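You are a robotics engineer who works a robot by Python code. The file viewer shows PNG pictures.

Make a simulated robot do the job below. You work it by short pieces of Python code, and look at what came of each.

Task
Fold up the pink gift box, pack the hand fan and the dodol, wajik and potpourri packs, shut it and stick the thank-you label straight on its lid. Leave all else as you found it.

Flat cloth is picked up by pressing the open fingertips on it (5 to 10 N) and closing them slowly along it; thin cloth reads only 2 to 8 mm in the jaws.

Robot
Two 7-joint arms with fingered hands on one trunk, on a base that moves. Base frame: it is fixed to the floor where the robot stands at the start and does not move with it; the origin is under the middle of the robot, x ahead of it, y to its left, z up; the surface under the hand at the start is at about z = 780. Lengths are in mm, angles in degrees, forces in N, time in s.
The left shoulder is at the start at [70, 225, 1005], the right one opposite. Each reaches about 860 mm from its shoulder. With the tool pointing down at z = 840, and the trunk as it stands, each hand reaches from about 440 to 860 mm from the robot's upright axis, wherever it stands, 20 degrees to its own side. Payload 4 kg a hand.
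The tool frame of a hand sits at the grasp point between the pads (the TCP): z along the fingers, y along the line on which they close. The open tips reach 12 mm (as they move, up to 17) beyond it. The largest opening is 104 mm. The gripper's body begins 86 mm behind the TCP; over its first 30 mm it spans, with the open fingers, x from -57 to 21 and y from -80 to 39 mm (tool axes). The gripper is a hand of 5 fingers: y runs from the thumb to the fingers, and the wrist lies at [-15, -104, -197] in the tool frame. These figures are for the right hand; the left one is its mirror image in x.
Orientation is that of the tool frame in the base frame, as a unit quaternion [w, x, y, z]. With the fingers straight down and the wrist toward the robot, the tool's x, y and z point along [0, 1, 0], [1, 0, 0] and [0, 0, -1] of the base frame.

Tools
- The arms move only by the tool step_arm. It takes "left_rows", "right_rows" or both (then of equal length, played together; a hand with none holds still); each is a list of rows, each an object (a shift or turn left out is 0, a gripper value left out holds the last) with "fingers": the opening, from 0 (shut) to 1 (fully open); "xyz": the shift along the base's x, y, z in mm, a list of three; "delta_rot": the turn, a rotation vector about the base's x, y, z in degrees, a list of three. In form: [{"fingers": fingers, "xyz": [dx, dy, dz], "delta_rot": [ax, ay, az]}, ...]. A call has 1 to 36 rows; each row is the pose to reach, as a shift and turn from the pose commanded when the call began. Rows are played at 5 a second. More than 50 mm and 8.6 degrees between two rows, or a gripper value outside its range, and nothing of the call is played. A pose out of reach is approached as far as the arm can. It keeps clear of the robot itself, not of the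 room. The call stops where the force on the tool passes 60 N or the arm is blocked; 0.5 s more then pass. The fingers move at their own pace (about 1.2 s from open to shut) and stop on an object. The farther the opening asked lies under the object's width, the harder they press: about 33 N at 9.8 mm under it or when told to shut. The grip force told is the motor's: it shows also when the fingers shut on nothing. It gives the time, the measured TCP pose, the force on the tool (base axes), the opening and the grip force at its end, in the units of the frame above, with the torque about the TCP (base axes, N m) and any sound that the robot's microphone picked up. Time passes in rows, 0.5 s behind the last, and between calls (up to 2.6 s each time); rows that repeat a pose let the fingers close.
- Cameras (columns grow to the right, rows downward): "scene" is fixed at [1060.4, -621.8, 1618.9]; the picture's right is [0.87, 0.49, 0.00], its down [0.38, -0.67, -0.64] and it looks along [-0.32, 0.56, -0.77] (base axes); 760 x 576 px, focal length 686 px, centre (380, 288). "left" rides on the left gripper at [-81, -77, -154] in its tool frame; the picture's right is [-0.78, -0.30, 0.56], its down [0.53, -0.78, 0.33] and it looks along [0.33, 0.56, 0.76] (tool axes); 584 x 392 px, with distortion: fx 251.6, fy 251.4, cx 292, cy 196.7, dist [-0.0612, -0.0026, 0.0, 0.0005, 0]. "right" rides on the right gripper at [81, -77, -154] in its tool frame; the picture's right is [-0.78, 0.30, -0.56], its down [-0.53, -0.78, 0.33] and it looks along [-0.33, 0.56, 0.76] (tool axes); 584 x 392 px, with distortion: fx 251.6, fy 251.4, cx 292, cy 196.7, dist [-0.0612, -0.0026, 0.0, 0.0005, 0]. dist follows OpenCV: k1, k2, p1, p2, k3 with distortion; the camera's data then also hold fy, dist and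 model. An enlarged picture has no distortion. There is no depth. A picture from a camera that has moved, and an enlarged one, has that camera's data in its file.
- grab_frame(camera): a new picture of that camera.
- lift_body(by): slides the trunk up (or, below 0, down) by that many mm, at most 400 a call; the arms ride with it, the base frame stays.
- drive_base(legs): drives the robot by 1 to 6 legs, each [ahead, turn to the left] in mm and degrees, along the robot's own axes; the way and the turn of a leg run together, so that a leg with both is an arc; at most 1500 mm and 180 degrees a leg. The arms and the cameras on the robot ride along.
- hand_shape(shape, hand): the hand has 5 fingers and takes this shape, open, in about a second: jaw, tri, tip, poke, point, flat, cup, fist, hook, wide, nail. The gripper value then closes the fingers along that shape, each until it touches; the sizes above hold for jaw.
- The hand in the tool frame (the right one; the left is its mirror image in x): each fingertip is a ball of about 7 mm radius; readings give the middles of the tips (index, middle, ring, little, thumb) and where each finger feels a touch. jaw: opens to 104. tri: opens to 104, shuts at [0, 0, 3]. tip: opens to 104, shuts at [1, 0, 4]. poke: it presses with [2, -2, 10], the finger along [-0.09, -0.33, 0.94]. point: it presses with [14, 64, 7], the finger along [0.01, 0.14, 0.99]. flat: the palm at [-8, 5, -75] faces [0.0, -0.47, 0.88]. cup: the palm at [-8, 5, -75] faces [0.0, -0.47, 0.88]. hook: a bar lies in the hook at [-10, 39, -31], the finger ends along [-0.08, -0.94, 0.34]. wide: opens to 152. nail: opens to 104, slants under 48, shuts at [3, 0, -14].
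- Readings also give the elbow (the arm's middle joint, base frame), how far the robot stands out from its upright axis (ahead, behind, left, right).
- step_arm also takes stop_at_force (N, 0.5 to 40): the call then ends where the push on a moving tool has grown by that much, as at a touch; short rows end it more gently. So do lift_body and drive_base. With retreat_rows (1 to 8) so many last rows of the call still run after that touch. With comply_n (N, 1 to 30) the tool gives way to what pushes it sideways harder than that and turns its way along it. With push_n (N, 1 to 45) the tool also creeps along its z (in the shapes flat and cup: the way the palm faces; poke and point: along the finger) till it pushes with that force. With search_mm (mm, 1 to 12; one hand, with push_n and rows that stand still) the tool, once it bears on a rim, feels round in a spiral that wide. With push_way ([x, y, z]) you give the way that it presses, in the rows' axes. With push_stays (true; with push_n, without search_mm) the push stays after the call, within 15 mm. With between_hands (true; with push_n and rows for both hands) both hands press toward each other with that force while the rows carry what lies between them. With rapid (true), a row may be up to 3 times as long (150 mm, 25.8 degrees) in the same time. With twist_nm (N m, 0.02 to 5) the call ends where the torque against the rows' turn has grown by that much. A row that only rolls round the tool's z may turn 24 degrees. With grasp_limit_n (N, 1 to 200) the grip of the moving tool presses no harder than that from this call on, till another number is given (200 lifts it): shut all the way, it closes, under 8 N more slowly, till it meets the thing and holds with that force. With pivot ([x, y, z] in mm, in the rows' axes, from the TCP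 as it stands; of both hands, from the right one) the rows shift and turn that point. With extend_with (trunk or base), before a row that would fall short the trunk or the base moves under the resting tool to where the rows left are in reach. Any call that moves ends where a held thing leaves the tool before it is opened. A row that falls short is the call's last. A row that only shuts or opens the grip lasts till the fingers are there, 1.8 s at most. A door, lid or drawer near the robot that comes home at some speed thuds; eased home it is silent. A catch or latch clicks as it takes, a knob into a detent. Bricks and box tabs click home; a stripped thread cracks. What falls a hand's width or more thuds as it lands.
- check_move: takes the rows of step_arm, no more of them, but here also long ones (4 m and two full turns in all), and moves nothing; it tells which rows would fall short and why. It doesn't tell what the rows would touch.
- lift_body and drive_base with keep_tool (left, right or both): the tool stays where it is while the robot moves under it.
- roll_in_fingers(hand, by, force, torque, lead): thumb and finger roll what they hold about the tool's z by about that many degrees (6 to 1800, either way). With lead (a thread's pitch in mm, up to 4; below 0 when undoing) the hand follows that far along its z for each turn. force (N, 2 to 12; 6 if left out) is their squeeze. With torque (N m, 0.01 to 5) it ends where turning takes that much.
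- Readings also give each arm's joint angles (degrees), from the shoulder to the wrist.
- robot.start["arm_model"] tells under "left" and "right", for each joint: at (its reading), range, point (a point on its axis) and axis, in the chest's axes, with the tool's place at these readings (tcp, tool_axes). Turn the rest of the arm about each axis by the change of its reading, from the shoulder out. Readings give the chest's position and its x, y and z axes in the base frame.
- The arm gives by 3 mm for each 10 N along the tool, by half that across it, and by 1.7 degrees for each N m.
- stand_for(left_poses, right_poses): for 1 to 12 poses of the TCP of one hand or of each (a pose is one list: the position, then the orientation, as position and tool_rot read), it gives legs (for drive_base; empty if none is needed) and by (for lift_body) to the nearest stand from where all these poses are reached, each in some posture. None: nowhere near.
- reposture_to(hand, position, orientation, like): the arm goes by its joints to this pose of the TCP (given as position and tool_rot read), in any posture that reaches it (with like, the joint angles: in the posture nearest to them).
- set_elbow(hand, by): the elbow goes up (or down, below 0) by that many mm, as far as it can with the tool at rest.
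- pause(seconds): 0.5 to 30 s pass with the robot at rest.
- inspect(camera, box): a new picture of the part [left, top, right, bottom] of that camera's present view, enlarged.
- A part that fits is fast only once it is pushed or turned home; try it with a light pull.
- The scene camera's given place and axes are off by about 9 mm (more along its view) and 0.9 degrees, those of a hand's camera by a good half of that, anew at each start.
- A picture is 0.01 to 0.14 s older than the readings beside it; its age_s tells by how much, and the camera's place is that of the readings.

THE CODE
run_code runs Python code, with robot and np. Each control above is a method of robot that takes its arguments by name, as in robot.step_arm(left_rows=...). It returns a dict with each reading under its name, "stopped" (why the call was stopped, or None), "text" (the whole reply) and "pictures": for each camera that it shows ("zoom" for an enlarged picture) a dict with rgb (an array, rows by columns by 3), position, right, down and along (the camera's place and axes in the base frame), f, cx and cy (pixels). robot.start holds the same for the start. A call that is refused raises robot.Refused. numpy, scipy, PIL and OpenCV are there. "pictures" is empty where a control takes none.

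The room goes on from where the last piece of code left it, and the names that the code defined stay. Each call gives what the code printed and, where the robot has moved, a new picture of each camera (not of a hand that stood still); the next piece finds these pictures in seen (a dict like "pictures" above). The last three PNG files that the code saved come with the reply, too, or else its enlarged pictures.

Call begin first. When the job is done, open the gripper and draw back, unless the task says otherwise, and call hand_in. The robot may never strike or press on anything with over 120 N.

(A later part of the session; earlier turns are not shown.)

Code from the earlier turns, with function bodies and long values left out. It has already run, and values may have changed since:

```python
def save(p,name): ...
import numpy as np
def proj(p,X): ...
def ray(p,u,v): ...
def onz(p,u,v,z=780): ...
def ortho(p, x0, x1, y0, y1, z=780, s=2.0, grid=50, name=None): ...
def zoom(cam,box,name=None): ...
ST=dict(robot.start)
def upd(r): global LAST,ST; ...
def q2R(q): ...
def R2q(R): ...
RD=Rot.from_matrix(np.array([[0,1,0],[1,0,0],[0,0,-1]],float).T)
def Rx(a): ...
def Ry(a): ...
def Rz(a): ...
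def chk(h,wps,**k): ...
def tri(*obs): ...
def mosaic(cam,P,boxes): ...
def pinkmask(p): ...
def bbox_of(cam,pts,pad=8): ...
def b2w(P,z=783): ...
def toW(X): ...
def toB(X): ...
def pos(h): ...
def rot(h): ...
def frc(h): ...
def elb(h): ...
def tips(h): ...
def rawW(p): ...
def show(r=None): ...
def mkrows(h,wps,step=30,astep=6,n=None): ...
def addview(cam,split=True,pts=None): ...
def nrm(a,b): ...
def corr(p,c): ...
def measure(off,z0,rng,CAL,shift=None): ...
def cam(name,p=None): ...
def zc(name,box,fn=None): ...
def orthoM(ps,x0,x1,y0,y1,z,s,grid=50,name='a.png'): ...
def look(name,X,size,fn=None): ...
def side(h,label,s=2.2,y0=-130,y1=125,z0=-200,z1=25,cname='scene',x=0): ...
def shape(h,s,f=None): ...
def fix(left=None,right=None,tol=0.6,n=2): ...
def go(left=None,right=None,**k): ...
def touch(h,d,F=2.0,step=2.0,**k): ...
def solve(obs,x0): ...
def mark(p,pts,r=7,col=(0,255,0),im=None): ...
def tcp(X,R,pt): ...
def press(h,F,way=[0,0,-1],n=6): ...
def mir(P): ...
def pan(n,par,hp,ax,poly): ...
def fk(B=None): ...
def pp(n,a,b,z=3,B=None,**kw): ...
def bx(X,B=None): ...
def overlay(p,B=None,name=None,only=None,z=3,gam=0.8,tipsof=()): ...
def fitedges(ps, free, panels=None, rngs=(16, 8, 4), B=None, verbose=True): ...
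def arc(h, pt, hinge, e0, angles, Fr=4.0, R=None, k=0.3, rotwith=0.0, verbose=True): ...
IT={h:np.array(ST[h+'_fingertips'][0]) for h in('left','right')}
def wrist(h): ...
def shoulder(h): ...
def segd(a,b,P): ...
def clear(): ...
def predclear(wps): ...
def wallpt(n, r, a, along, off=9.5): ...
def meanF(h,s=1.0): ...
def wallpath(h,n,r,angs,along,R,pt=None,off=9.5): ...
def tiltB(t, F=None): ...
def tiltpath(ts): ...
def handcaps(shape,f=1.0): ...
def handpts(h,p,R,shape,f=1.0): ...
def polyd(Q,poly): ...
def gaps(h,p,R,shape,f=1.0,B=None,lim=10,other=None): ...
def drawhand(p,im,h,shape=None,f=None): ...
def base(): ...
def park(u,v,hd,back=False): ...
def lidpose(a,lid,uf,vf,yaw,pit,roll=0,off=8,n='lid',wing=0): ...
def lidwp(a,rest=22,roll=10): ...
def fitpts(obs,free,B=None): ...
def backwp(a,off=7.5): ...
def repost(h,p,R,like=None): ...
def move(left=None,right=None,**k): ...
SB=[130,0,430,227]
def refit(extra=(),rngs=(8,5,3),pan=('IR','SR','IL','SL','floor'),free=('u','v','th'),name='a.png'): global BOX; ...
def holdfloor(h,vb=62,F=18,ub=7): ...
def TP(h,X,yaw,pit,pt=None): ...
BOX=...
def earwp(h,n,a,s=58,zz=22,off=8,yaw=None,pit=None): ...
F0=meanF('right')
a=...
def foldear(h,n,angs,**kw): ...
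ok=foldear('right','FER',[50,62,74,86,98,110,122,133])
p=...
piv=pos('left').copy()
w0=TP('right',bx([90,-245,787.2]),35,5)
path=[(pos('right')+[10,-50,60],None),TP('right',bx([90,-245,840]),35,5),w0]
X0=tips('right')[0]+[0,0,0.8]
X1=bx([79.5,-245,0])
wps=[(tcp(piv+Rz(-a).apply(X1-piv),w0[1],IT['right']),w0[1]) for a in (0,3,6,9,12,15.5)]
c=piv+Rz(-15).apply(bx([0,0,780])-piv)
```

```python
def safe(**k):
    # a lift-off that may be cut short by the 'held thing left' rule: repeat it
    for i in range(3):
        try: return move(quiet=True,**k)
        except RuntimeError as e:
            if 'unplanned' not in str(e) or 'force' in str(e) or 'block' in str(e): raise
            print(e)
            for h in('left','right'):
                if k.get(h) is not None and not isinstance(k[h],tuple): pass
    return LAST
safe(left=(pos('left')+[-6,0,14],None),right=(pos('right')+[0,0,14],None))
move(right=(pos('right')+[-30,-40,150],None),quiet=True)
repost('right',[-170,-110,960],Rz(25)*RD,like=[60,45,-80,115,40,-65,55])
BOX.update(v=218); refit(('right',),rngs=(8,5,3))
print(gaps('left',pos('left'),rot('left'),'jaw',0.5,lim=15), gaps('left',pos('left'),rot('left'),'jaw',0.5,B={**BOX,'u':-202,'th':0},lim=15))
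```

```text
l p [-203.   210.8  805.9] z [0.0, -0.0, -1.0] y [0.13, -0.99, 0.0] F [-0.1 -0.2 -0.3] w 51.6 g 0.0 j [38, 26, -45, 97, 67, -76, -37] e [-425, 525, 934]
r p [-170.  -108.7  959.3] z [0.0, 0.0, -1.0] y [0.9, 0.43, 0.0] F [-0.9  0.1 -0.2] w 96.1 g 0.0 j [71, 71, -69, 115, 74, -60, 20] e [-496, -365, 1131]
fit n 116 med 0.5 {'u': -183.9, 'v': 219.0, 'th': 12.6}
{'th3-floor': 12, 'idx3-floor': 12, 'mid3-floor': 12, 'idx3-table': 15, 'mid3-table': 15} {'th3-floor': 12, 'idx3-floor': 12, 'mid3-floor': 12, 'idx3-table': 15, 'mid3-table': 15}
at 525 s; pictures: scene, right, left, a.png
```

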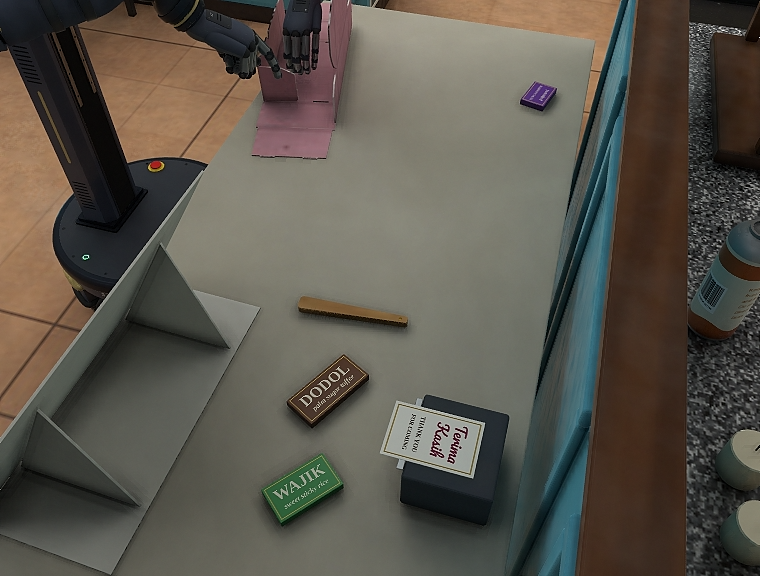

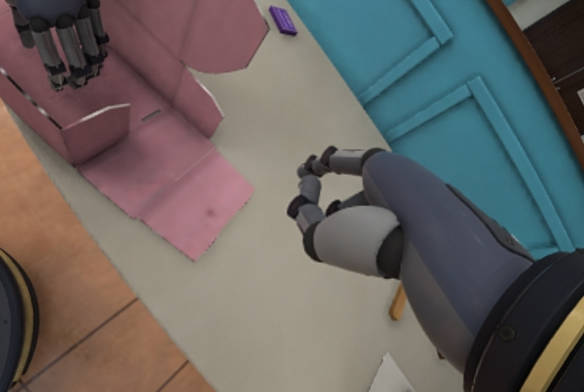

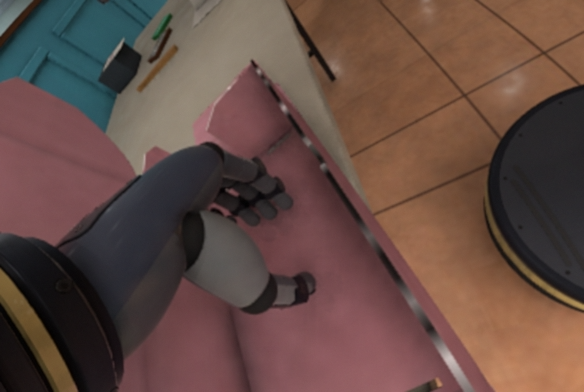

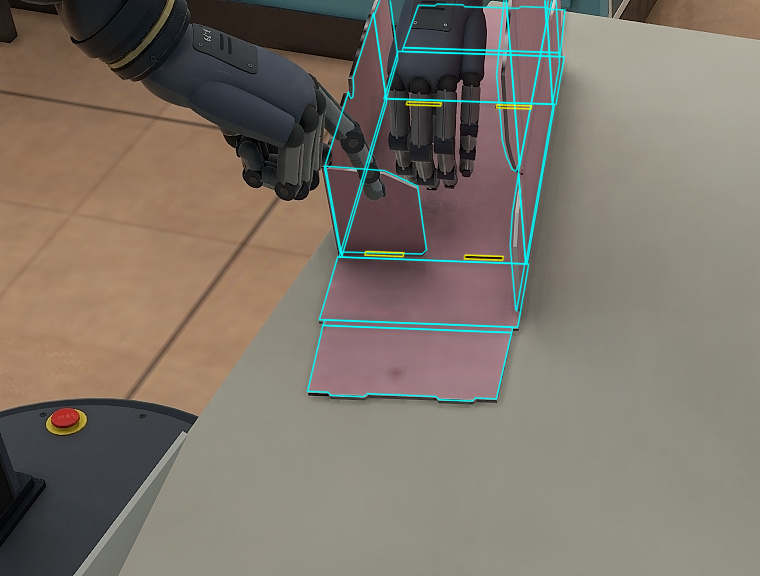

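```python
w0=TP('right',bx([90,-245,787.2]),30,5)
go(right=[(w0[0]+[0,0,50],w0[1]),(w0[0]+[0,0,6],w0[1])])
touch('right',[0,0,-12],F=1.8,step=1.0)
X0=tips('right')[0]+[0,0,0.3]
move(right=(tcp([-100,X0[1]-16,X0[2]],w0[1],IT['right']),w0[1]),step=6,hold=1)
BOX.update(u=-196,v=217,th=4); refit(('right',),rngs=(14,8,5,3));
```

```text
l p [-203.   210.8  806.2] z [0.0, -0.0, -1.0] y [0.13, -0.99, 0.0] F [-0.5 -0.5 -0.6] w 51.6 g 0.0 j [38, 26, -45, 97, 67, -76, -36] e [-422, 523, 932]
r p [-90.5 -46.1 789.4] z [0.07, 0.05, -1.0] y [0.86, 0.5, 0.09] F [-0.9  0.3  0.5] w 96.1 g 0.1 j [58, 51, -77, 92, 58, -38, 16] e [-428, -304, 1046]
STOPPED: stopped in row 12 (right hand): the force on the tool changed by as much as was asked; the commanded pose now lies on the row's line, as far along as the tool got
l p [-203.   210.8  806.2] z [0.0, -0.0, -1.0] y [0.13, -0.99, 0.0] F [-0.1 -0.6 -0.3] w 51.6 g 0.1 j [38, 26, -45, 97, 67, -76, -36] e [-422, 523, 932]
r p [-90.8 -45.7 779.6] z [0.08, 0.05, -1.0] y [0.86, 0.5, 0.09] F [ 0.5 -0.6  1.5] w 0.0 g 0.0 j [56, 50, -77, 91, 58, -36, 16] e [-428, -302, 1041]
l p [-203.   210.8  806.3] z [0.0, -0.0, -1.0] y [0.13, -0.99, 0.0] F [-0.2  0.   0.1] w 51.6 g 0.0 j [38, 26, -45, 97, 67, -76, -36] e [-422, 523, 932]
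r p [-148.9  -61.6  779.8] z [0.08, 0.05, -1.0] y [0.86, 0.49, 0.09] F [-0.5  0.2  0.9] w 96.1 g 0.0 j [51, 59, -75, 104, 50, -36, 25] e [-473, -332, 1051]
fit n 65 med 0.39 {'u': -199.1, 'v': 219.4, 'th': 4.4}
at 534 s; pictures: scene, right, a.png
```

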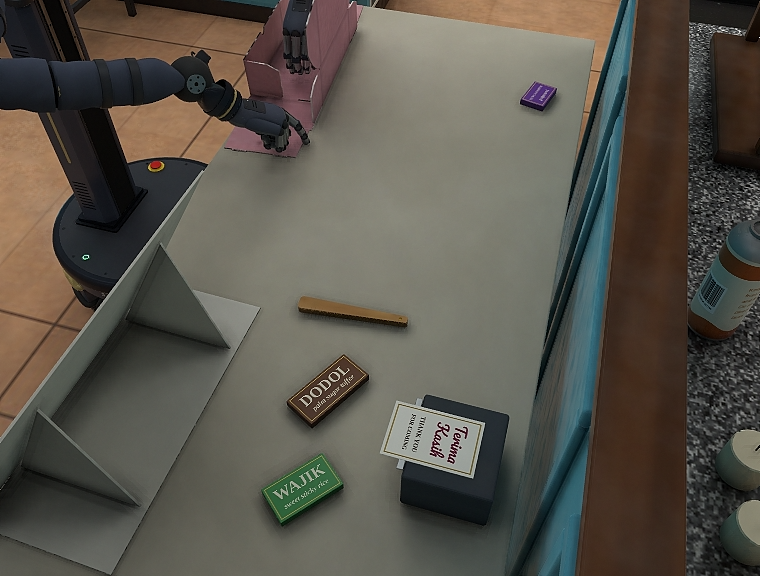

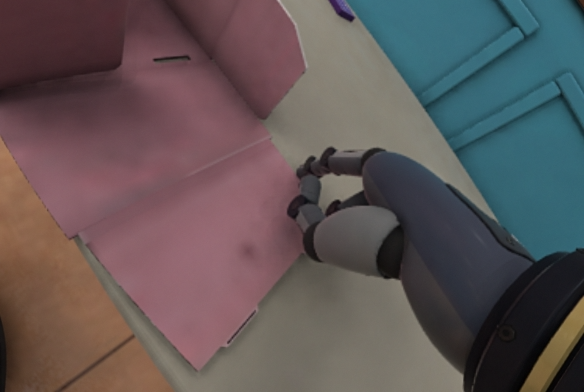

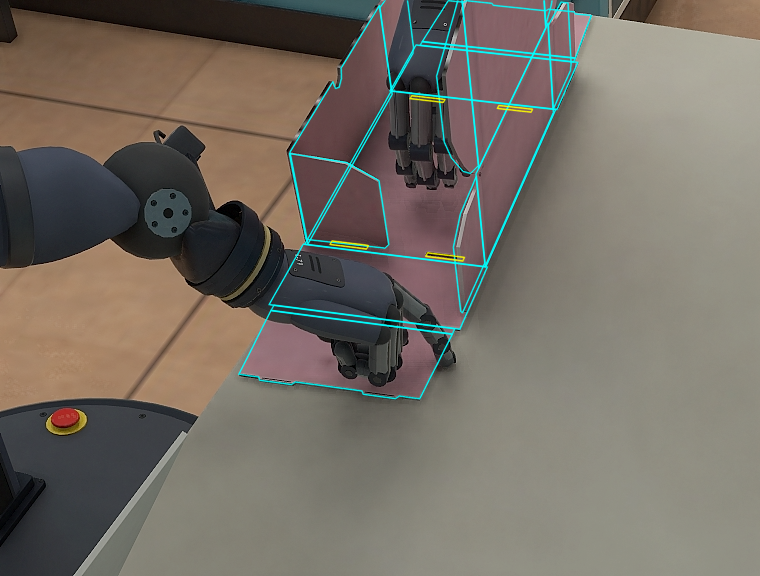

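```python
move(right=(pos('right')+[-26,-3,0],None),step=6,hold=1,quiet=True)
move(right=[(pos('right')+[6,0,10],None),(pos('right')+[10,-50,70],None)],quiet=True)
BOX.update(u=-206,v=219,th=0.7,B=89); ps=refit(('right',),rngs=(8,5,3))
Rl=Rz(-83+BOX['th'])*RD
go(left=[(bx([5,0,803]),Rl)])
touch('left',[0,0,-15],F=3,step=1.5); press('left',24)
upd(robot.drive_base(legs=[[75,0]],keep_tool='both')); show(); print(base())
for a in (-15,10,45,90,135):
    p_,R,B=earwp('right','BER',a); print(a,gaps('right',p_,R,'point',B=B,lim=6,other=('left',pos('left'),rot('left'),'jaw',0.5)))
w=earwp('right','BER',-18)
pre=[(w[0]+[0,-70,45],w[1]),(w[0]+[0,-45,0],w[1]),w[:2]]
chk('right',pre+[earwp('right','BER',a)[:2] for a in(0,30,60,90,115,135)]); print(predclear(pre))
```

```text
fit n 92 med 0.4 {'u': -206.8, 'v': 223.1, 'th': 0.4}
l p [-202.1  222.   801.8] z [0.0, 0.01, -1.0] y [0.13, -0.99, -0.01] F [ 0.2 -0.5  0.3] w 51.6 g 0.1 j [38, 27, -45, 97, 68, -76, -38] e [-424, 530, 932]
r p [-166.7 -113.8  849.6] z [0.07, 0.05, -1.0] y [0.87, 0.49, 0.09] F [-0.1  0.  -0.1] w 96.1 g 0.1 j [56, 71, -72, 110, 65, -39, 14] e [-514, -364, 1095]
STOPPED: stopped in row 8 (left hand): the force on the tool changed by as much as was asked; the commanded pose now lies on the row's line, as far along as the tool got
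l p [-200.8  221.8  796.2] z [0.0, 0.0, -1.0] y [0.13, -0.99, -0.0] F [-0.   0.3  1.2] w 51.8 g 0.0 j [37, 27, -45, 96, 67, -75, -38] e [-428, 529, 930]
r p [-166.9 -113.7  849.7] z [0.07, 0.05, -1.0] y [0.87, 0.49, 0.09] F [ 0.8  0.2 -1. ] w 96.1 g 0.0 j [56, 71, -72, 110, 65, -39, 14] e [-514, -364, 1095]
l p [-199.8  220.9  794.5] z [0.01, 0.0, -1.0] y [0.13, -0.99, -0.0] F [-1.2  1.3 23.9] w 53.1 g 0.1 j [37, 27, -45, 96, 67, -74, -39] e [-426, 525, 933]
r p [-166.5 -115.8  850.9] z [0.08, 0.05, -1.0] y [0.86, 0.49, 0.09] F [-0.1  0.1  0.3] w 96.1 g 0.0 j [56, 71, -72, 110, 65, -39, 14] e [-514, -364, 1095]
l p [-201.2  221.4  794. ] z [0.01, -0.0, -1.0] y [0.13, -0.99, 0.0] F [ 1.7  3.4 24.9] w 52.0 g 0.0 j [29, 32, -46, 112, 63, -74, -30] e [-395, 558, 917]
r p [-167.4 -113.7  851.9] z [0.08, 0.05, -1.0] y [0.86, 0.5, 0.09] F [ 0.2 -1.1  0.7] w 96.1 g 0.0 j [50, 82, -72, 124, 56, -35, 25] e [-492, -380, 1122]
[-614.9  165.7    0.1]
-15 {'idx3-BER': 0, 'idx2-BER': 2}
10 {'idx3-BER': 0}
45 {'idx3-BER': 0}
90 {'idx3-BER': 0}
135 {'idx3-BER': 0}
right hand would fall short: row 7 (row 7: the arm is stretched; short by 8.0 mm and 0.0 degrees; another posture of the arm reaches the last pose; with extend_with the robot looks for a place from which the rows are in reach)
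right fingertips at the last pose, as now bent (base frame): [[285.0, 361.0, 802.0], [303.0, 274.0, 828.0], [318.0, 268.0, 833.0], [330.0, 267.0, 836.0], [279.0, 323.0, 815.0]]
(101, array([-95., -76., 826.]), array([-357., -312., 1071.]))
at 544 s; pictures: scene, right, left, a.png
```

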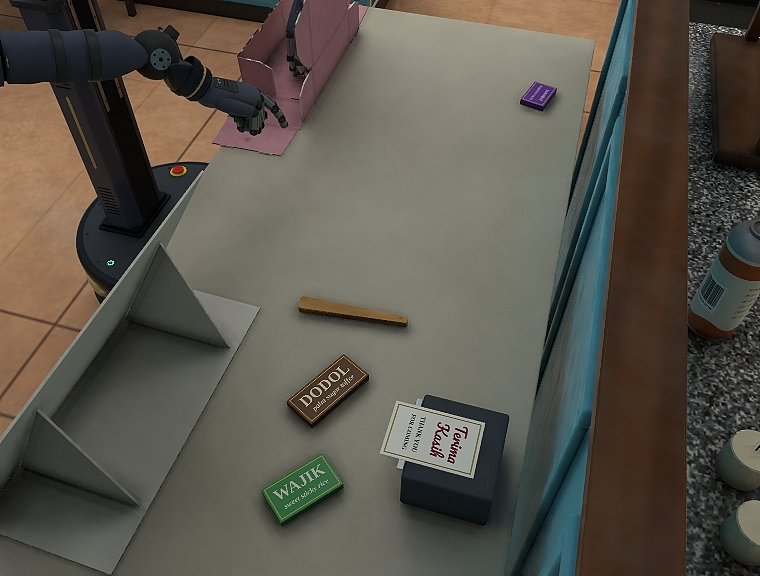

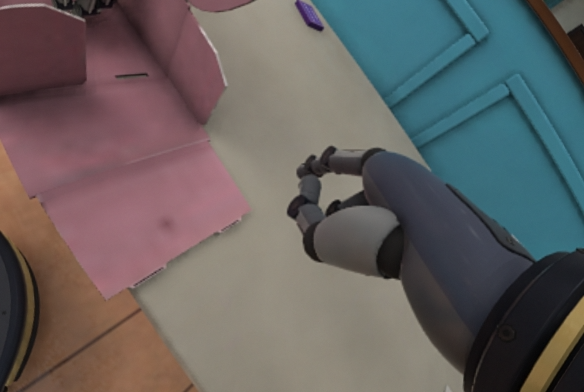

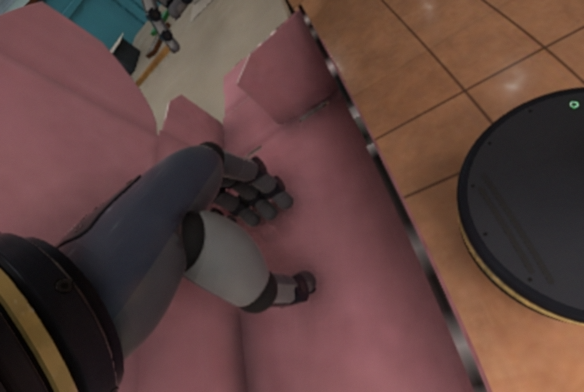

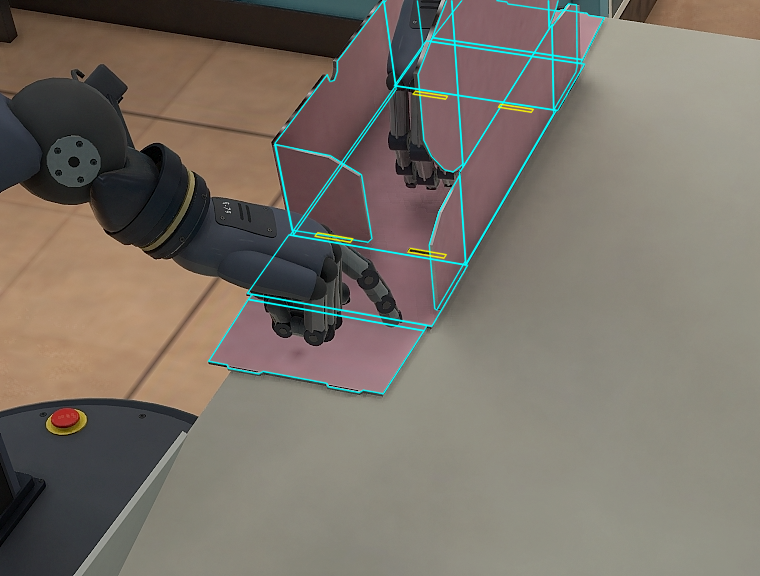

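```python
_earwp=earwp
def earwp(h,n,a,**k):
    if n[0]=='B' and 'yaw' not in k: k['yaw']=np.interp(a,[0,60,100,140],[104,96,83,70])
    return _earwp(h,n,a,**k)
w=earwp('right','BER',-10)
pre=[(w[0]+[0,-75,45],w[1]),(w[0]+[0,-45,0],w[1]),w[:2]]
print([gaps('right',*q,'point',lim=5) for q in pre])
chk('right',pre+[earwp('right','BER',a)[:2] for a in(0,30,60,90,115,135)])
go(right=pre[:2]); go(right=pre[2],step=15)
ok=foldear('right','BER',[2,12,24,36,50,62,74,86,98,110,122,134])
if ok:
    move(right=[earwp('right','BER',a)[:2] for a in(118,100,80,62)],step=16,hold=2)
    BOX['BER']=89; ps=refit(rngs=(5,3)); overlay(look('right',bx([0,-118,830]),260),name='b.png'); overlay(look('left',bx([0,-118,830]),260),name='c.png');
```

```text
[{}, {}, {}]
every row is in reach
right fingertips at the last pose, as now bent (base frame): [[285.0, 361.0, 802.0], [303.0, 274.0, 828.0], [317.0, 268.0, 833.0], [329.0, 267.0, 836.0], [278.0, 323.0, 815.0]]
l p [-201.3  221.   793.8] z [0.01, -0.0, -1.0] y [0.13, -0.99, 0.0] F [ 1.   0.5 23.8] w 52.3 g 0.1 j [29, 33, -46, 112, 63, -74, -30] e [-396, 556, 918]
r p [-82.5 -46.1 770.1] z [-0.13, 0.48, -0.87] y [-0.21, 0.84, 0.5] F [-0.7  0.4  0.4] w 96.1 g 0.0 j [54, 33, -63, 40, 131, -92, -112] e [-309, -223, 999]
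l p [-202.2  221.4  795.4] z [0.01, 0.0, -1.0] y [0.13, -0.99, -0.0] F [ 1.2  1.2 23.7] w 52.5 g 0.1 j [29, 32, -46, 112, 63, -74, -30] e [-395, 558, 918]
r p [-83.2   0.4 771.9] z [-0.12, 0.48, -0.87] y [-0.21, 0.84, 0.5] F [-0.2 -0.1  0.6] w 96.1 g 0.1 j [53, 32, -64, 47, 132, -86, -108] e [-309, -220, 992]
[2, 12] [0.8 0.5 0.2] [[17.4, 67.7, 5.6]] 
[24, 36] [ 2.6 -0.2  0.8] [[17.7, 65.7, 6.3]] 
[50, 62] [ 0.3 -2.4  0.7] [[18.4, 69.6, 4.1]] 
[74, 86] [ 0.6 -1.  -0.5] [[18.9, 68.1, 5.1]] 
[98, 110] [-0.6 -1.4 -0.1] [[10.3, 68.6, 5.7]] 
[122, 134] [-0.3 -1.8 -0.4] [[10.3, 69.1, 5.1]] 
l p [-202.4  221.   795.6] z [0.01, -0.0, -1.0] y [0.13, -0.99, 0.01] F [-0.4  1.4 25.9] w 51.7 g 0.1 j [29, 33, -46, 112, 63, -73, -30] e [-396, 558, 918]
r p [-155.6   14.4  774.3] z [-0.05, 0.47, -0.88] y [-0.08, 0.88, 0.48] F [-0.  -0.5  0.3] w 0.0 g 0.0 j [42, 49, -64, 81, 133, -62, -97] e [-385, -295, 997]
fit n 24 med 0.06 {'u': -207.1, 'v': 224.1, 'th': 0.4}
at 564 s; pictures: scene, right, a.png, b.png, c.png
```

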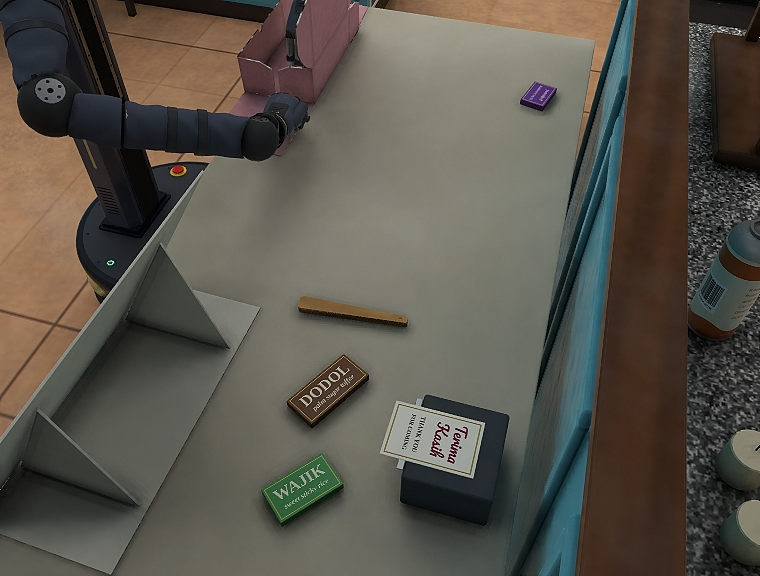

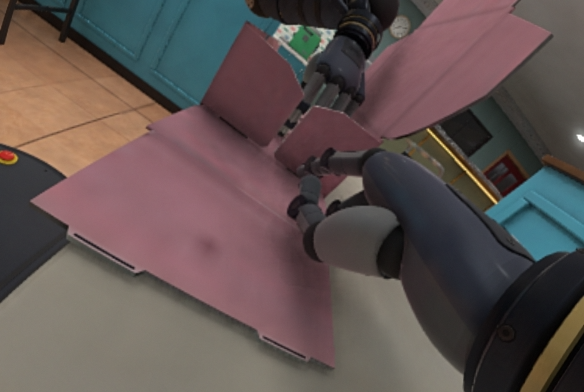

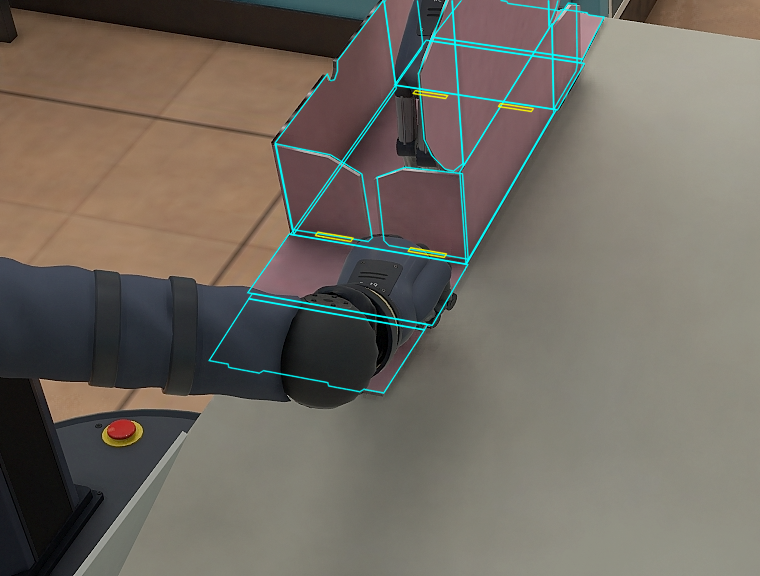

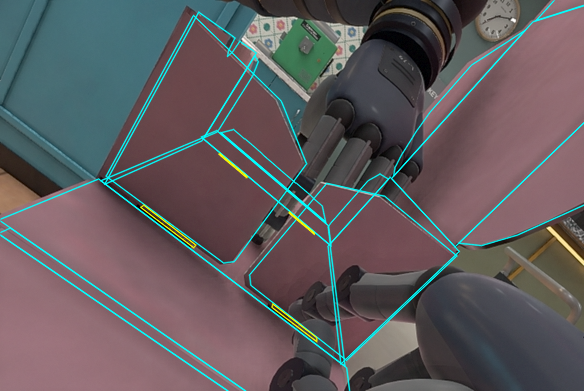

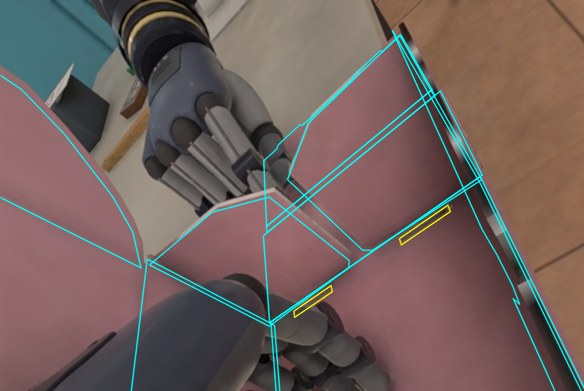

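```python
BOX.update(BER=86,FER=88)
safe(left=(pos('left')+[0,0,10],None),right=(pos('right')+[0,-60,40],None))
go(left=[(bx([5,45,802]),Rl)])
touch('left',[0,0,-15],F=3,step=1.5); press('left',25)
def sidewp(h,a,off=8.5):
    sg=-1 if h=='right' else 1; n='S'+h[0].upper(); B={**BOX,n:a}
    uu=np.interp(a,[0,18,40],[-62,-60,-50]); yaw=np.interp(a,[0,30,90],[18,22,40]); pit=np.interp(a,[0,45,90],[55,55,42])
    X=pp(n,uu,sg*(121+72),-off+1.5,B); R=Rz(-sg*yaw+BOX['th'])*Ry(-pit)*RD
    return tcp(X,R,IT[h]),R,B
for a in (-8,0,10,20,30,45,60,75,90):
    p_,R,B=sidewp('right',a); print(a,np.round(p_+R.apply(IT['right'])),gaps('right',p_,R,'point',B=B if a>0 else None,lim=6))
w=sidewp('right',-9)
pre=[TP('right',[-230,-40,870],70,25),TP('right',[-320,-20,830],45,38),(w[0]+[-45,0,0],w[1]),w[:2]]
print([gaps('right',*q,'point',lim=8) for q in pre])
chk('right',pre+[sidewp('right',a)[:2] for a in(0,20,45,70,90)]); print(predclear(pre))
```

```text
l p [-201.9  269.5  802.6] z [-0.0, 0.0, -1.0] y [0.13, -0.99, -0.0] F [0.3 0.  0.1] w 52.2 g 0.1 j [27, 40, -42, 114, 69, -74, -34] e [-415, 594, 936]
r p [-155.   -45.3  814.8] z [-0.05, 0.47, -0.88] y [-0.08, 0.88, 0.47] F [ 0.5 -0.3  0. ] w 0.0 g 0.1 j [42, 56, -60, 82, 136, -69, -97] e [-406, -324, 1022]
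STOPPED: stopped in row 7 (left hand): the force on the tool changed by as much as was asked; the commanded pose now lies on the row's line, as far along as the tool got
l p [-202.8  268.4  794.9] z [-0.0, 0.0, -1.0] y [0.13, -0.99, -0.0] F [-0.7  0.5  0.8] w 52.1 g 0.0 j [27, 39, -42, 113, 69, -73, -35] e [-414, 591, 934]
r p [-155.1  -45.3  814.7] z [-0.05, 0.47, -0.88] y [-0.08, 0.88, 0.47] F [-0.6 -0.4  0.4] w 0.0 g 0.2 j [42, 56, -60, 82, 136, -69, -97] e [-404, -321, 1023]
l p [-202.5  268.   795.1] z [0.0, -0.0, -1.0] y [0.13, -0.99, 0.0] F [-2.3  3.  27.9] w 51.5 g 0.2 j [27, 39, -42, 113, 69, -72, -35] e [-411, 590, 935]
r p [-157.6  -44.6  814.9] z [-0.05, 0.47, -0.88] y [-0.08, 0.88, 0.48] F [0.8 0.2 0.4] w 0.0 g 0.1 j [42, 56, -60, 82, 136, -69, -97] e [-404, -321, 1023]
-8 [-268.   33.  763.] {'idx2-SR': 0, 'idx3-SR': 1, 'idx2-PR': 3, 'idx3-PR': 4}
0 [-268.   31.  773.] {'idx2-SR': -9, 'idx3-SR': -9, 'idx2-PR': -3, 'idx3-PR': -2, 'idx2-IR': 3, 'idx3-IR': 4}
10 [-267.   30.  786.] {'idx2-SR': -8, 'idx3-SR': -8, 'idx2-PR': -5, 'idx3-PR': -4, 'idx2-IR': 1, 'idx3-IR': 2}
20 [-265.   32.  798.] {'idx2-SR': -7, 'idx3-SR': -6, 'idx2-PR': -6, 'idx3-PR': -5, 'idx2-IR': -1, 'idx3-IR': 0}
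30 [-260.   36.  810.] {'idx2-SR': -5, 'idx2-PR': -5, 'idx3-SR': -4, 'idx3-PR': -4, 'idx2-IR': -3, 'idx3-IR': 0}
45 [-256.   46.  826.] {'idx2-SR': -1, 'idx3-SR': -1, 'idx2-PR': -1, 'idx3-PR': -1, 'idx2-IR': 0, 'idx3-IR': 2}
60 [-256.   59.  840.] {'idx3-SR': -1, 'idx2-SR': 2, 'idx2-PR': 2, 'idx3-PR': 2, 'idx2-IR': 3, 'idx3-IR': 4}
75 [-256.   76.  849.] {'idx3-SR': -1, 'idx3-PR': 4, 'idx2-SR': 6, 'idx2-PR': 6}
90 [-256.   94.  854.] {'idx3-SR': -1, 'idx3-FER': 1, 'idx3-PR': 5}
[{}, {}, {}, {'idx2-SR': 2, 'idx3-SR': 2, 'idx2-PR': 5, 'idx3-PR': 5, 'idx3-table': 7}]
every row is in reach
right fingertips at the last pose, as now bent (base frame): [[220.0, 298.0, 853.0], [186.0, 212.0, 848.0], [195.0, 198.0, 851.0], [204.0, 190.0, 854.0], [192.0, 267.0, 851.0]]
(112, array([-184.,  -63.,  824.]), array([-459., -351., 1037.]))
at 572 s; pictures: scene, right, left
```

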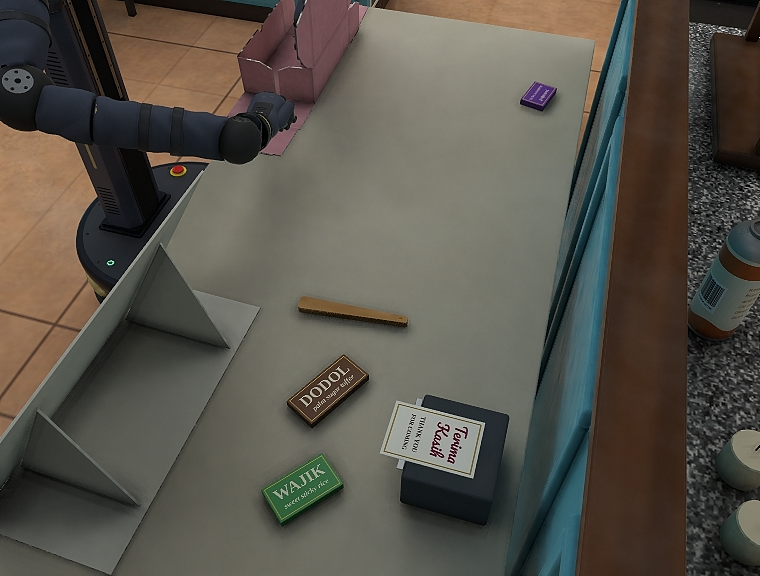

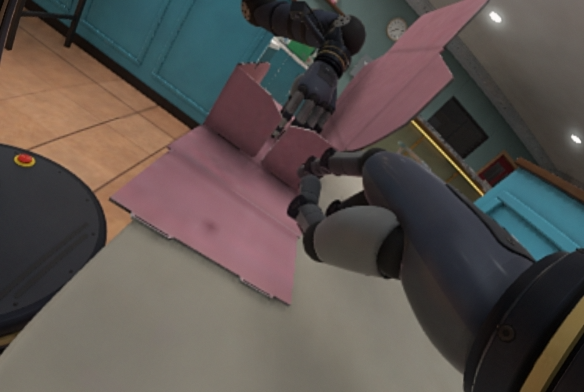

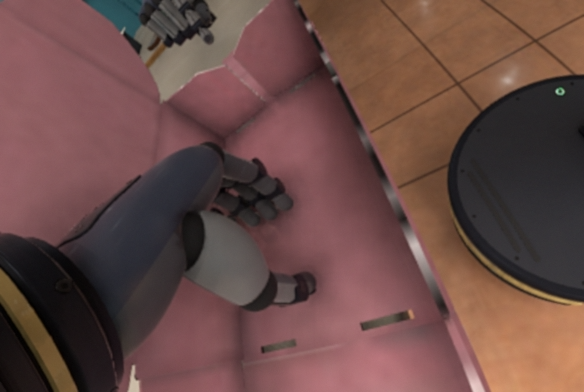

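```python
def sidewp(h,a,off=9):
    sg=-1 if h=='right' else 1; n='S'+h[0].upper(); B={**BOX,n:a}
    uu=np.interp(a,[0,18,40],[-62,-60,-50]); yaw=np.interp(a,[0,30,90],[18,22,40]); pit=np.interp(a,[0,45,90],[55,55,42])
    X=pp(n,uu,sg*(121+67),-off+1.5,B); R=Rz(-sg*yaw+BOX['th'])*Ry(-pit)*RD
    return tcp(X,R,IT[h]),R,B
w=sidewp('right',-11)
pre=[TP('right',[-230,-40,870],70,25),TP('right',[-320,-20,830],45,38),(w[0]+[-45,0,0],w[1])]
go(right=pre); go(right=w[:2],step=12)
def raiseside(h,angs):
    for i in range(0,len(angs),2):
        r=move(**{h:[sidewp(h,a)[:2] for a in angs[i:i+2]]},step=10,hold=1,quiet=True,stop_at_force=6)
        print(angs[i:i+2],Rz(-BOX['th']).apply(frc(h)),[t for t in(LAST.get(h+'_touch') or []) if t],r['stopped'] or '')
        if r['stopped']: return False
    return True
ok=raiseside('right',[-3,6,16,26,38,50,62,72,81,88])
BOX['SR']=88; p=zc('scene',SB); overlay(p,name='a.png');
```

```text
l p [-201.8  268.6  795.1] z [0.01, 0.0, -1.0] y [0.14, -0.99, -0.0] F [-0.6  1.9 25. ] w 52.2 g 0.0 j [27, 39, -42, 113, 69, -72, -35] e [-414, 590, 935]
r p [-343.3   13.4  707.6] z [0.78, 0.26, -0.57] y [0.54, 0.18, 0.82] F [ 0.4 -0.5  0.2] w 0.0 g 0.1 j [-50, -2, 4, 104, 147, -44, -152] e [-785, -48, 933]
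l p [-202.   268.7  794.6] z [0.01, -0.0, -1.0] y [0.13, -0.99, 0.0] F [-0.8  0.4 22.6] w 52.5 g 0.1 j [27, 39, -42, 113, 69, -72, -35] e [-415, 592, 936]
r p [-297.1   13.4  708.2] z [0.78, 0.26, -0.57] y [0.54, 0.18, 0.82] F [-0.7  0.8  0.1] w 0.0 g 0.1 j [-44, -1, 3, 104, 145, -38, -149] e [-758, -56, 908]
[-3, 6] [-0.2  0.5 -0.6] [[13.9, 66.3, -22.3]] 
[16, 26] [-0.7 -0.3 -1.9] [[16.8, 64.4, -28.2]] 
[38, 50] [ 1.2 -0.9 -1.8] [[18.1, 68.4, -2.7]] 
[62, 72] [-0.8 -2.1  0.6] [[18.4, 67.2, 5.6]] 
[81, 88] [-0.  -0.8 -0.9] [[18.1, 68.8, 5.0]]
at 588 s; pictures: scene, right, a.png
```

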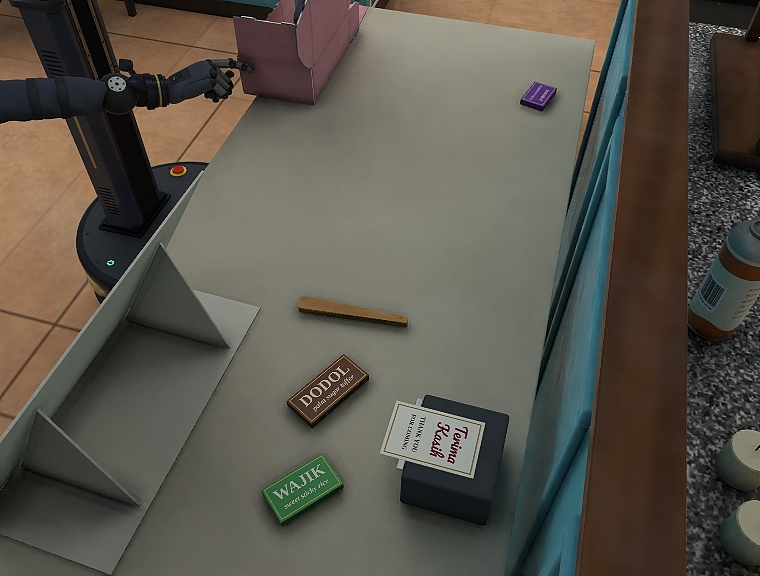

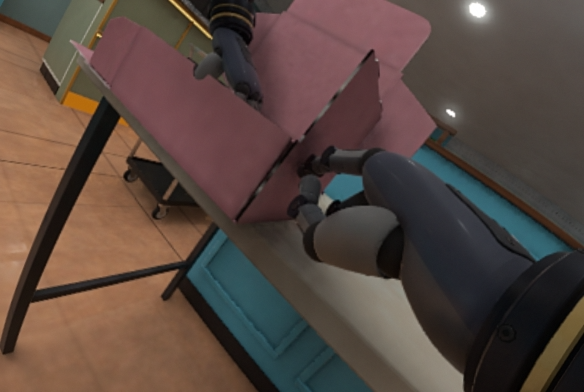

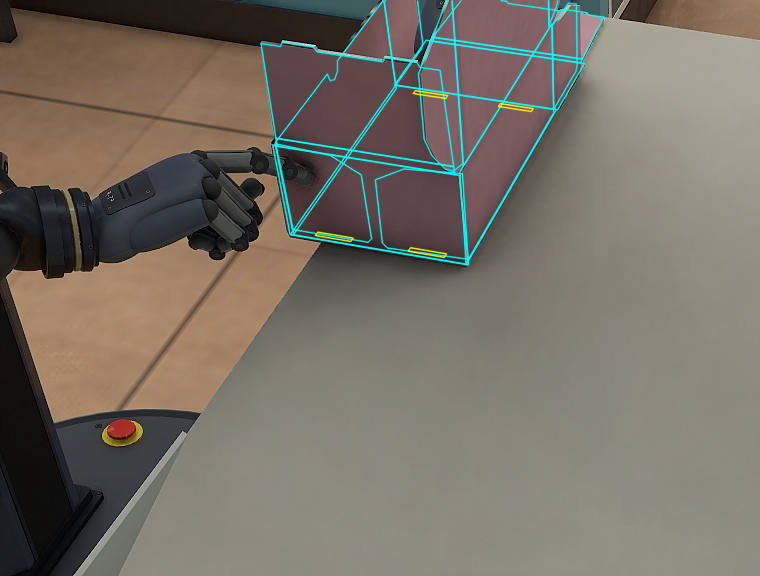

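```python
move(right=[sidewp('right',a)[:2] for a in (75,60,48,38)],step=16,quiet=True)
move(right=[(pos('right')+[-20,-70,0],None),TP('right',[-270,-110,900],55,28)])
BOX['SR']=55; p=zc('scene',SB); BOX=fitedges([p],['SR'],panels=['IR','SR'],rngs=(14,8,4)); overlay(p,name='a.png')
def jawpose(h,wf,zf,pit,o,ub=-12):
    # finger-ball centre at inward distance wf from the side crease, height zf over the table
    sg=-1 if h=='right' else 1; R=Rz(-sg*90+BOX['th'])*Ry(-pit)*RD
    X=bx([ub,sg*(121-wf),780+zf]); return tcp(X,R,[0,o/2+7.5,3.5]),R,o/104
def rollstate(h,phi,r,B=None):
    s=h[0].upper(); P=min(phi*0.6,90) if phi<150 else 90; B={**(B or BOX),'S'+s:90,'P'+s:P,'I'+s:phi-P}
    sg=-1 if h=='right' else 1; X=pp('I'+s,0,sg*(211+r),-7.5,B); R,t=fk(B)['floor']; L=R.T@(X-t)
    return 121-sg*L[1],L[2],B
PLAN=[(0,58,38,70),(20,58,34,70),(45,56,28,70),(70,54,24,78),(90,52,22,78),(90,52,22,58),(105,52,17,54),(120,52,12,50),(135,52,7,44),(150,52,3,34),(165,52,0,22),(178,52,0,12)]
for phi,r,pit,o in PLAN:
    wf,zf,B=rollstate('right',phi,r); p_,R,f=jawpose('right',wf,zf,pit,o)
    T=Rz(-BOX['th']).apply(p_+R.apply([0,-o/2-7.5,2.8])-bx([0,-121,780]))
    print(phi,round(wf),round(zf),'thumb',T[1:],gaps('right',p_,R,'jaw',f,B=B,lim=4,other=('left',pos('left'),rot('left'),'jaw',0.5)))
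```

```text
l p [-201.5  266.6  794.3] z [0.01, -0.0, -1.0] y [0.13, -0.99, 0.01] F [-0.5  2.3 23.4] w 52.3 g 0.0 j [27, 39, -42, 113, 69, -72, -36] e [-414, 592, 932]
r p [-292.2 -165.   869. ] z [0.27, 0.39, -0.88] y [0.51, 0.72, 0.47] F [ 0.2  0.  -0.3] w 0.0 g 0.0 j [-55, 53, 39, 120, 126, -52, -78] e [-692, -327, 1041]
fit n 1 med 0.02 {'SR': 57.1}
0 -9 150 thumb [-76.4  97.7] {'idx3-IR': 0, 'mid3-IR': 0, 'ring3-IR': 1, 'mid2-IR': 4}
20 13 149 thumb [-58. 102.] {'idx3-IR': 0, 'mid3-IR': 0, 'ring3-IR': 2}
45 36 137 thumb [-39.   97.4] {'idx3-IR': 0, 'mid3-IR': 0, 'ring3-IR': 3}
70 52 117 thumb [-32.9  79.4] {'idx3-IR': 0, 'mid3-IR': 0, 'ring3-IR': 4}
90 58 98 thumb [-28.8  63.4] {'idx3-IR': 0, 'mid3-IR': 0, 'ring3-IR': 4}
90 58 98 thumb [-10.3  70.9] {'idx3-IR': 0, 'mid3-IR': 0, 'th3-SR': 1, 'th3-FER': 2, 'ring3-IR': 4}
105 59 83 thumb [-7.4 63.4] {'th3-SR': -2, 'th3-FER': -1, 'idx3-IR': 0, 'mid3-IR': 0, 'ring3-IR': 3, 'th2-SR': 4, 'th2-PR': 4}
120 56 68 thumb [-7.5 55.6] {'th3-SR': -2, 'th3-FER': -1, 'idx3-IR': 0, 'mid3-IR': 0, 'th2-SR': 3, 'ring3-IR': 3}
135 50 55 thumb [-8.6 48.7] {'th3-SR': -1, 'th3-FER': 0, 'idx3-IR': 0, 'mid3-IR': 0, 'th2-SR': 2, 'th2-FER': 3, 'ring3-IR': 3}
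150 41 44 thumb [-8.2 42.1] {'th3-SR': -1, 'th3-FER': 0, 'idx3-IR': 0, 'mid3-IR': 0, 'th2-FER': 2, 'th2-SR': 2, 'ring3-IR': 2}
165 29 37 thumb [-7.8 37.3] {'th3-FER': -1, 'th3-SR': -1, 'idx3-IR': 0, 'mid3-IR': 0, 'th2-SR': 2, 'ring3-IR': 2, 'th2-FER': 3}
178 18 33 thumb [-9.2 33.5] {'th3-SR': 0, 'idx3-IR': 0, 'mid3-IR': 0, 'th3-FER': 1, 'ring3-IR': 1}
at 592 s; pictures: scene, right, a.png
```

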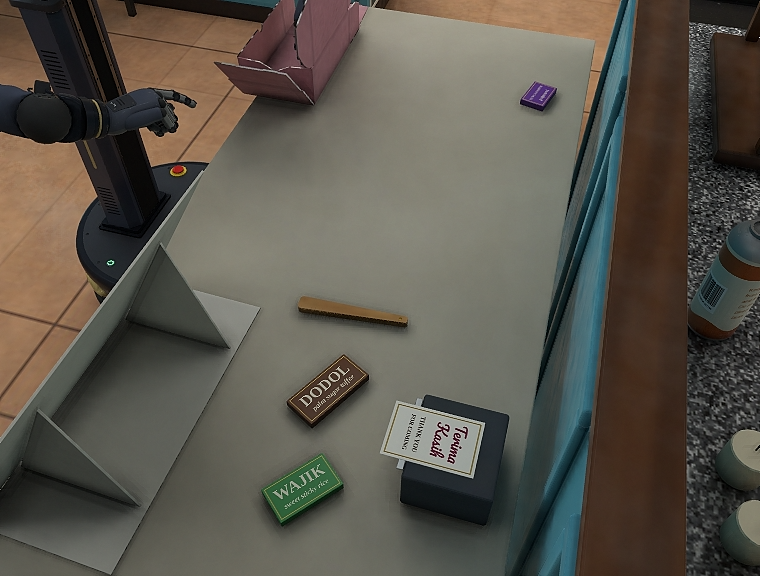

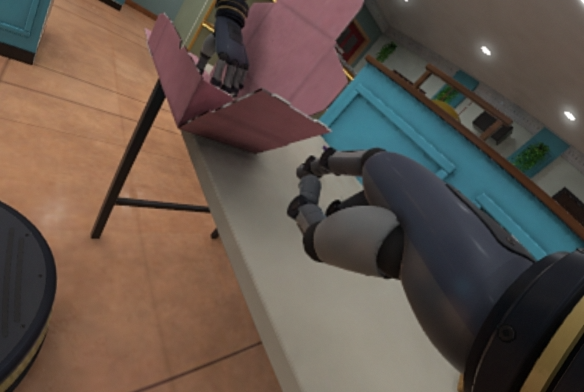

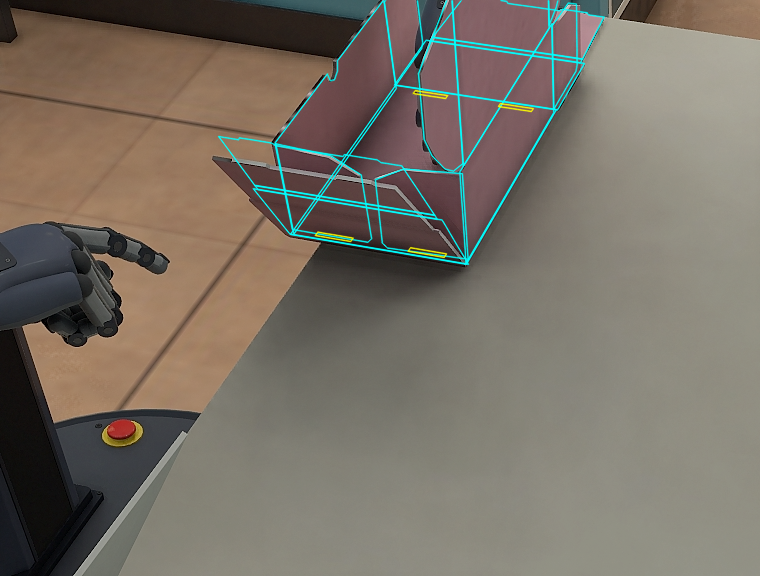

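```python
BOX['SR']=50
shape('right','jaw',70/104)
def uppose(h,a,off=9,r=141):
    w=-r*np.cos(np.radians(a))-off*np.sin(np.radians(a)); z=1.5+r*np.sin(np.radians(a))-off*np.cos(np.radians(a))
    return jawpose(h,w,z,np.interp(a,[48,90],[50,38]),70)
def planwp(h,phi,r,pit,o):
    wf,zf,B=rollstate(h,phi,r); return jawpose(h,wf,zf,pit,o)
w=uppose('right',48,22)
pre=[(w[0]+[0,-50,10],w[1]),w]
print([gaps('right',q[0],q[1],'jaw',0.67,lim=10) for q in pre])
full=pre+[uppose('right',a) for a in (60,75,90)]+[planwp('right',*q) for q in PLAN[1:]]
chk('right',full); print(predclear(full))
```

```text
[{}, {}]
every row is in reach
right fingertips at the last pose, as now bent (base frame): [[236.0, 363.0, 811.0], [253.0, 367.0, 811.0], [269.0, 372.0, 815.0], [283.0, 378.0, 828.0], [263.0, 282.0, 812.0]]
(53, array([-217.,  -88.,  851.]), array([-498., -333.,  986.]))
at 595 s; pictures: scene, right
```

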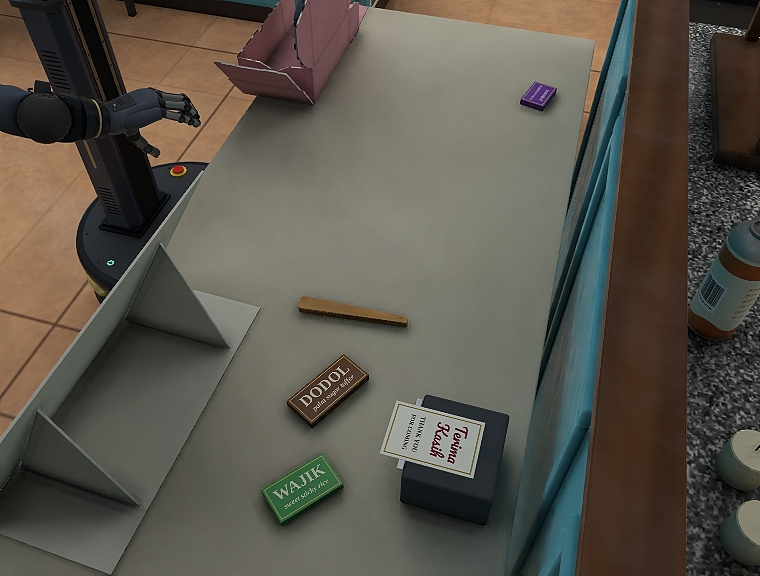

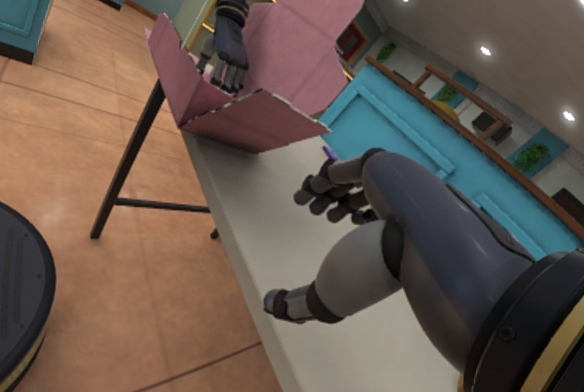

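```python
def rep(h,tag=''):
    print(tag,'F',Rz(-BOX['th']).apply(frc(h)),'w',ST[h+'_grip_width'],'g',ST[h+'_gripper_force'],'touch',[i for i,t in enumerate(LAST.get(h+'_touch') or []) if t],LAST['stopped'] or '')
go(right=[(pre[0][0],pre[0][1])]); go(right=w[:2]); print(clear())
for ws in ([uppose('right',a)[:2] for a in (52,60,68)],[uppose('right',a)[:2] for a in (76,84,90)],[planwp('right',*q)[:2] for q in [(10,58,36,70),(20,58,34,70)]],[planwp('right',*q)[:2] for q in [(33,57,31,70),(45,56,28,70)]],[planwp('right',*q)[:2] for q in [(58,55,26,70),(70,54,24,70)]]):
    move(right=ws,step=10,hold=1,quiet=True,stop_at_force=8); rep('right')
    if LAST['stopped']: break
wf,zf,B=rollstate('right',70,54); p=zc('scene',SB); overlay(p,B,name='a.png'); overlay(look('right',bx([-40,-100,870]),220),B,name='b.png'); overlay(look('left',bx([-40,-100,870]),220),B,name='c.png');
```

```text
l p [-201.7  267.6  794.8] z [0.01, -0.0, -1.0] y [0.12, -0.99, 0.0] F [-1.3  2.1 25.3] w 51.9 g 0.0 j [27, 39, -42, 113, 69, -72, -36] e [-415, 591, 934]
r p [-218.3  -88.6  852. ] z [-0.01, 0.77, -0.64] y [-0.0, 0.64, 0.77] F [0.8 0.5 0.5] w 72.2 g 0.1 j [5, 49, -10, 84, 137, -88, -96] e [-503, -301, 945]
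l p [-201.4  267.8  794.7] z [0.01, -0.0, -1.0] y [0.13, -0.99, 0.01] F [-1.   1.9 25.3] w 52.3 g 0.2 j [27, 39, -42, 113, 69, -72, -36] e [-416, 591, 933]
r p [-217.9  -37.7  840.4] z [-0.0, 0.77, -0.64] y [-0.01, 0.64, 0.77] F [0.7 0.9 0.5] w 72.2 g 0.0 j [4, 45, -13, 90, 132, -81, -94] e [-511, -287, 926]
[281, 115, 105]
 F [ 0.6 -0.9 -0.6] w 72.2 g 0.1 touch [1] 
 F [-0.8 -0.4  0.4] w 72.4 g 0.1 touch [0] 
 F [ 0.9 -1.7  1.5] w 72.7 g 0.1 touch [0] 
 F [-0.2 -1.2  1.1] w 70.9 g 0.0 touch [0, 1] 
 F [-0.6 -0.2  2.4] w 72.4 g 0.2 touch [1]
at 611 s; pictures: scene, right, a.png, b.png, c.png
```

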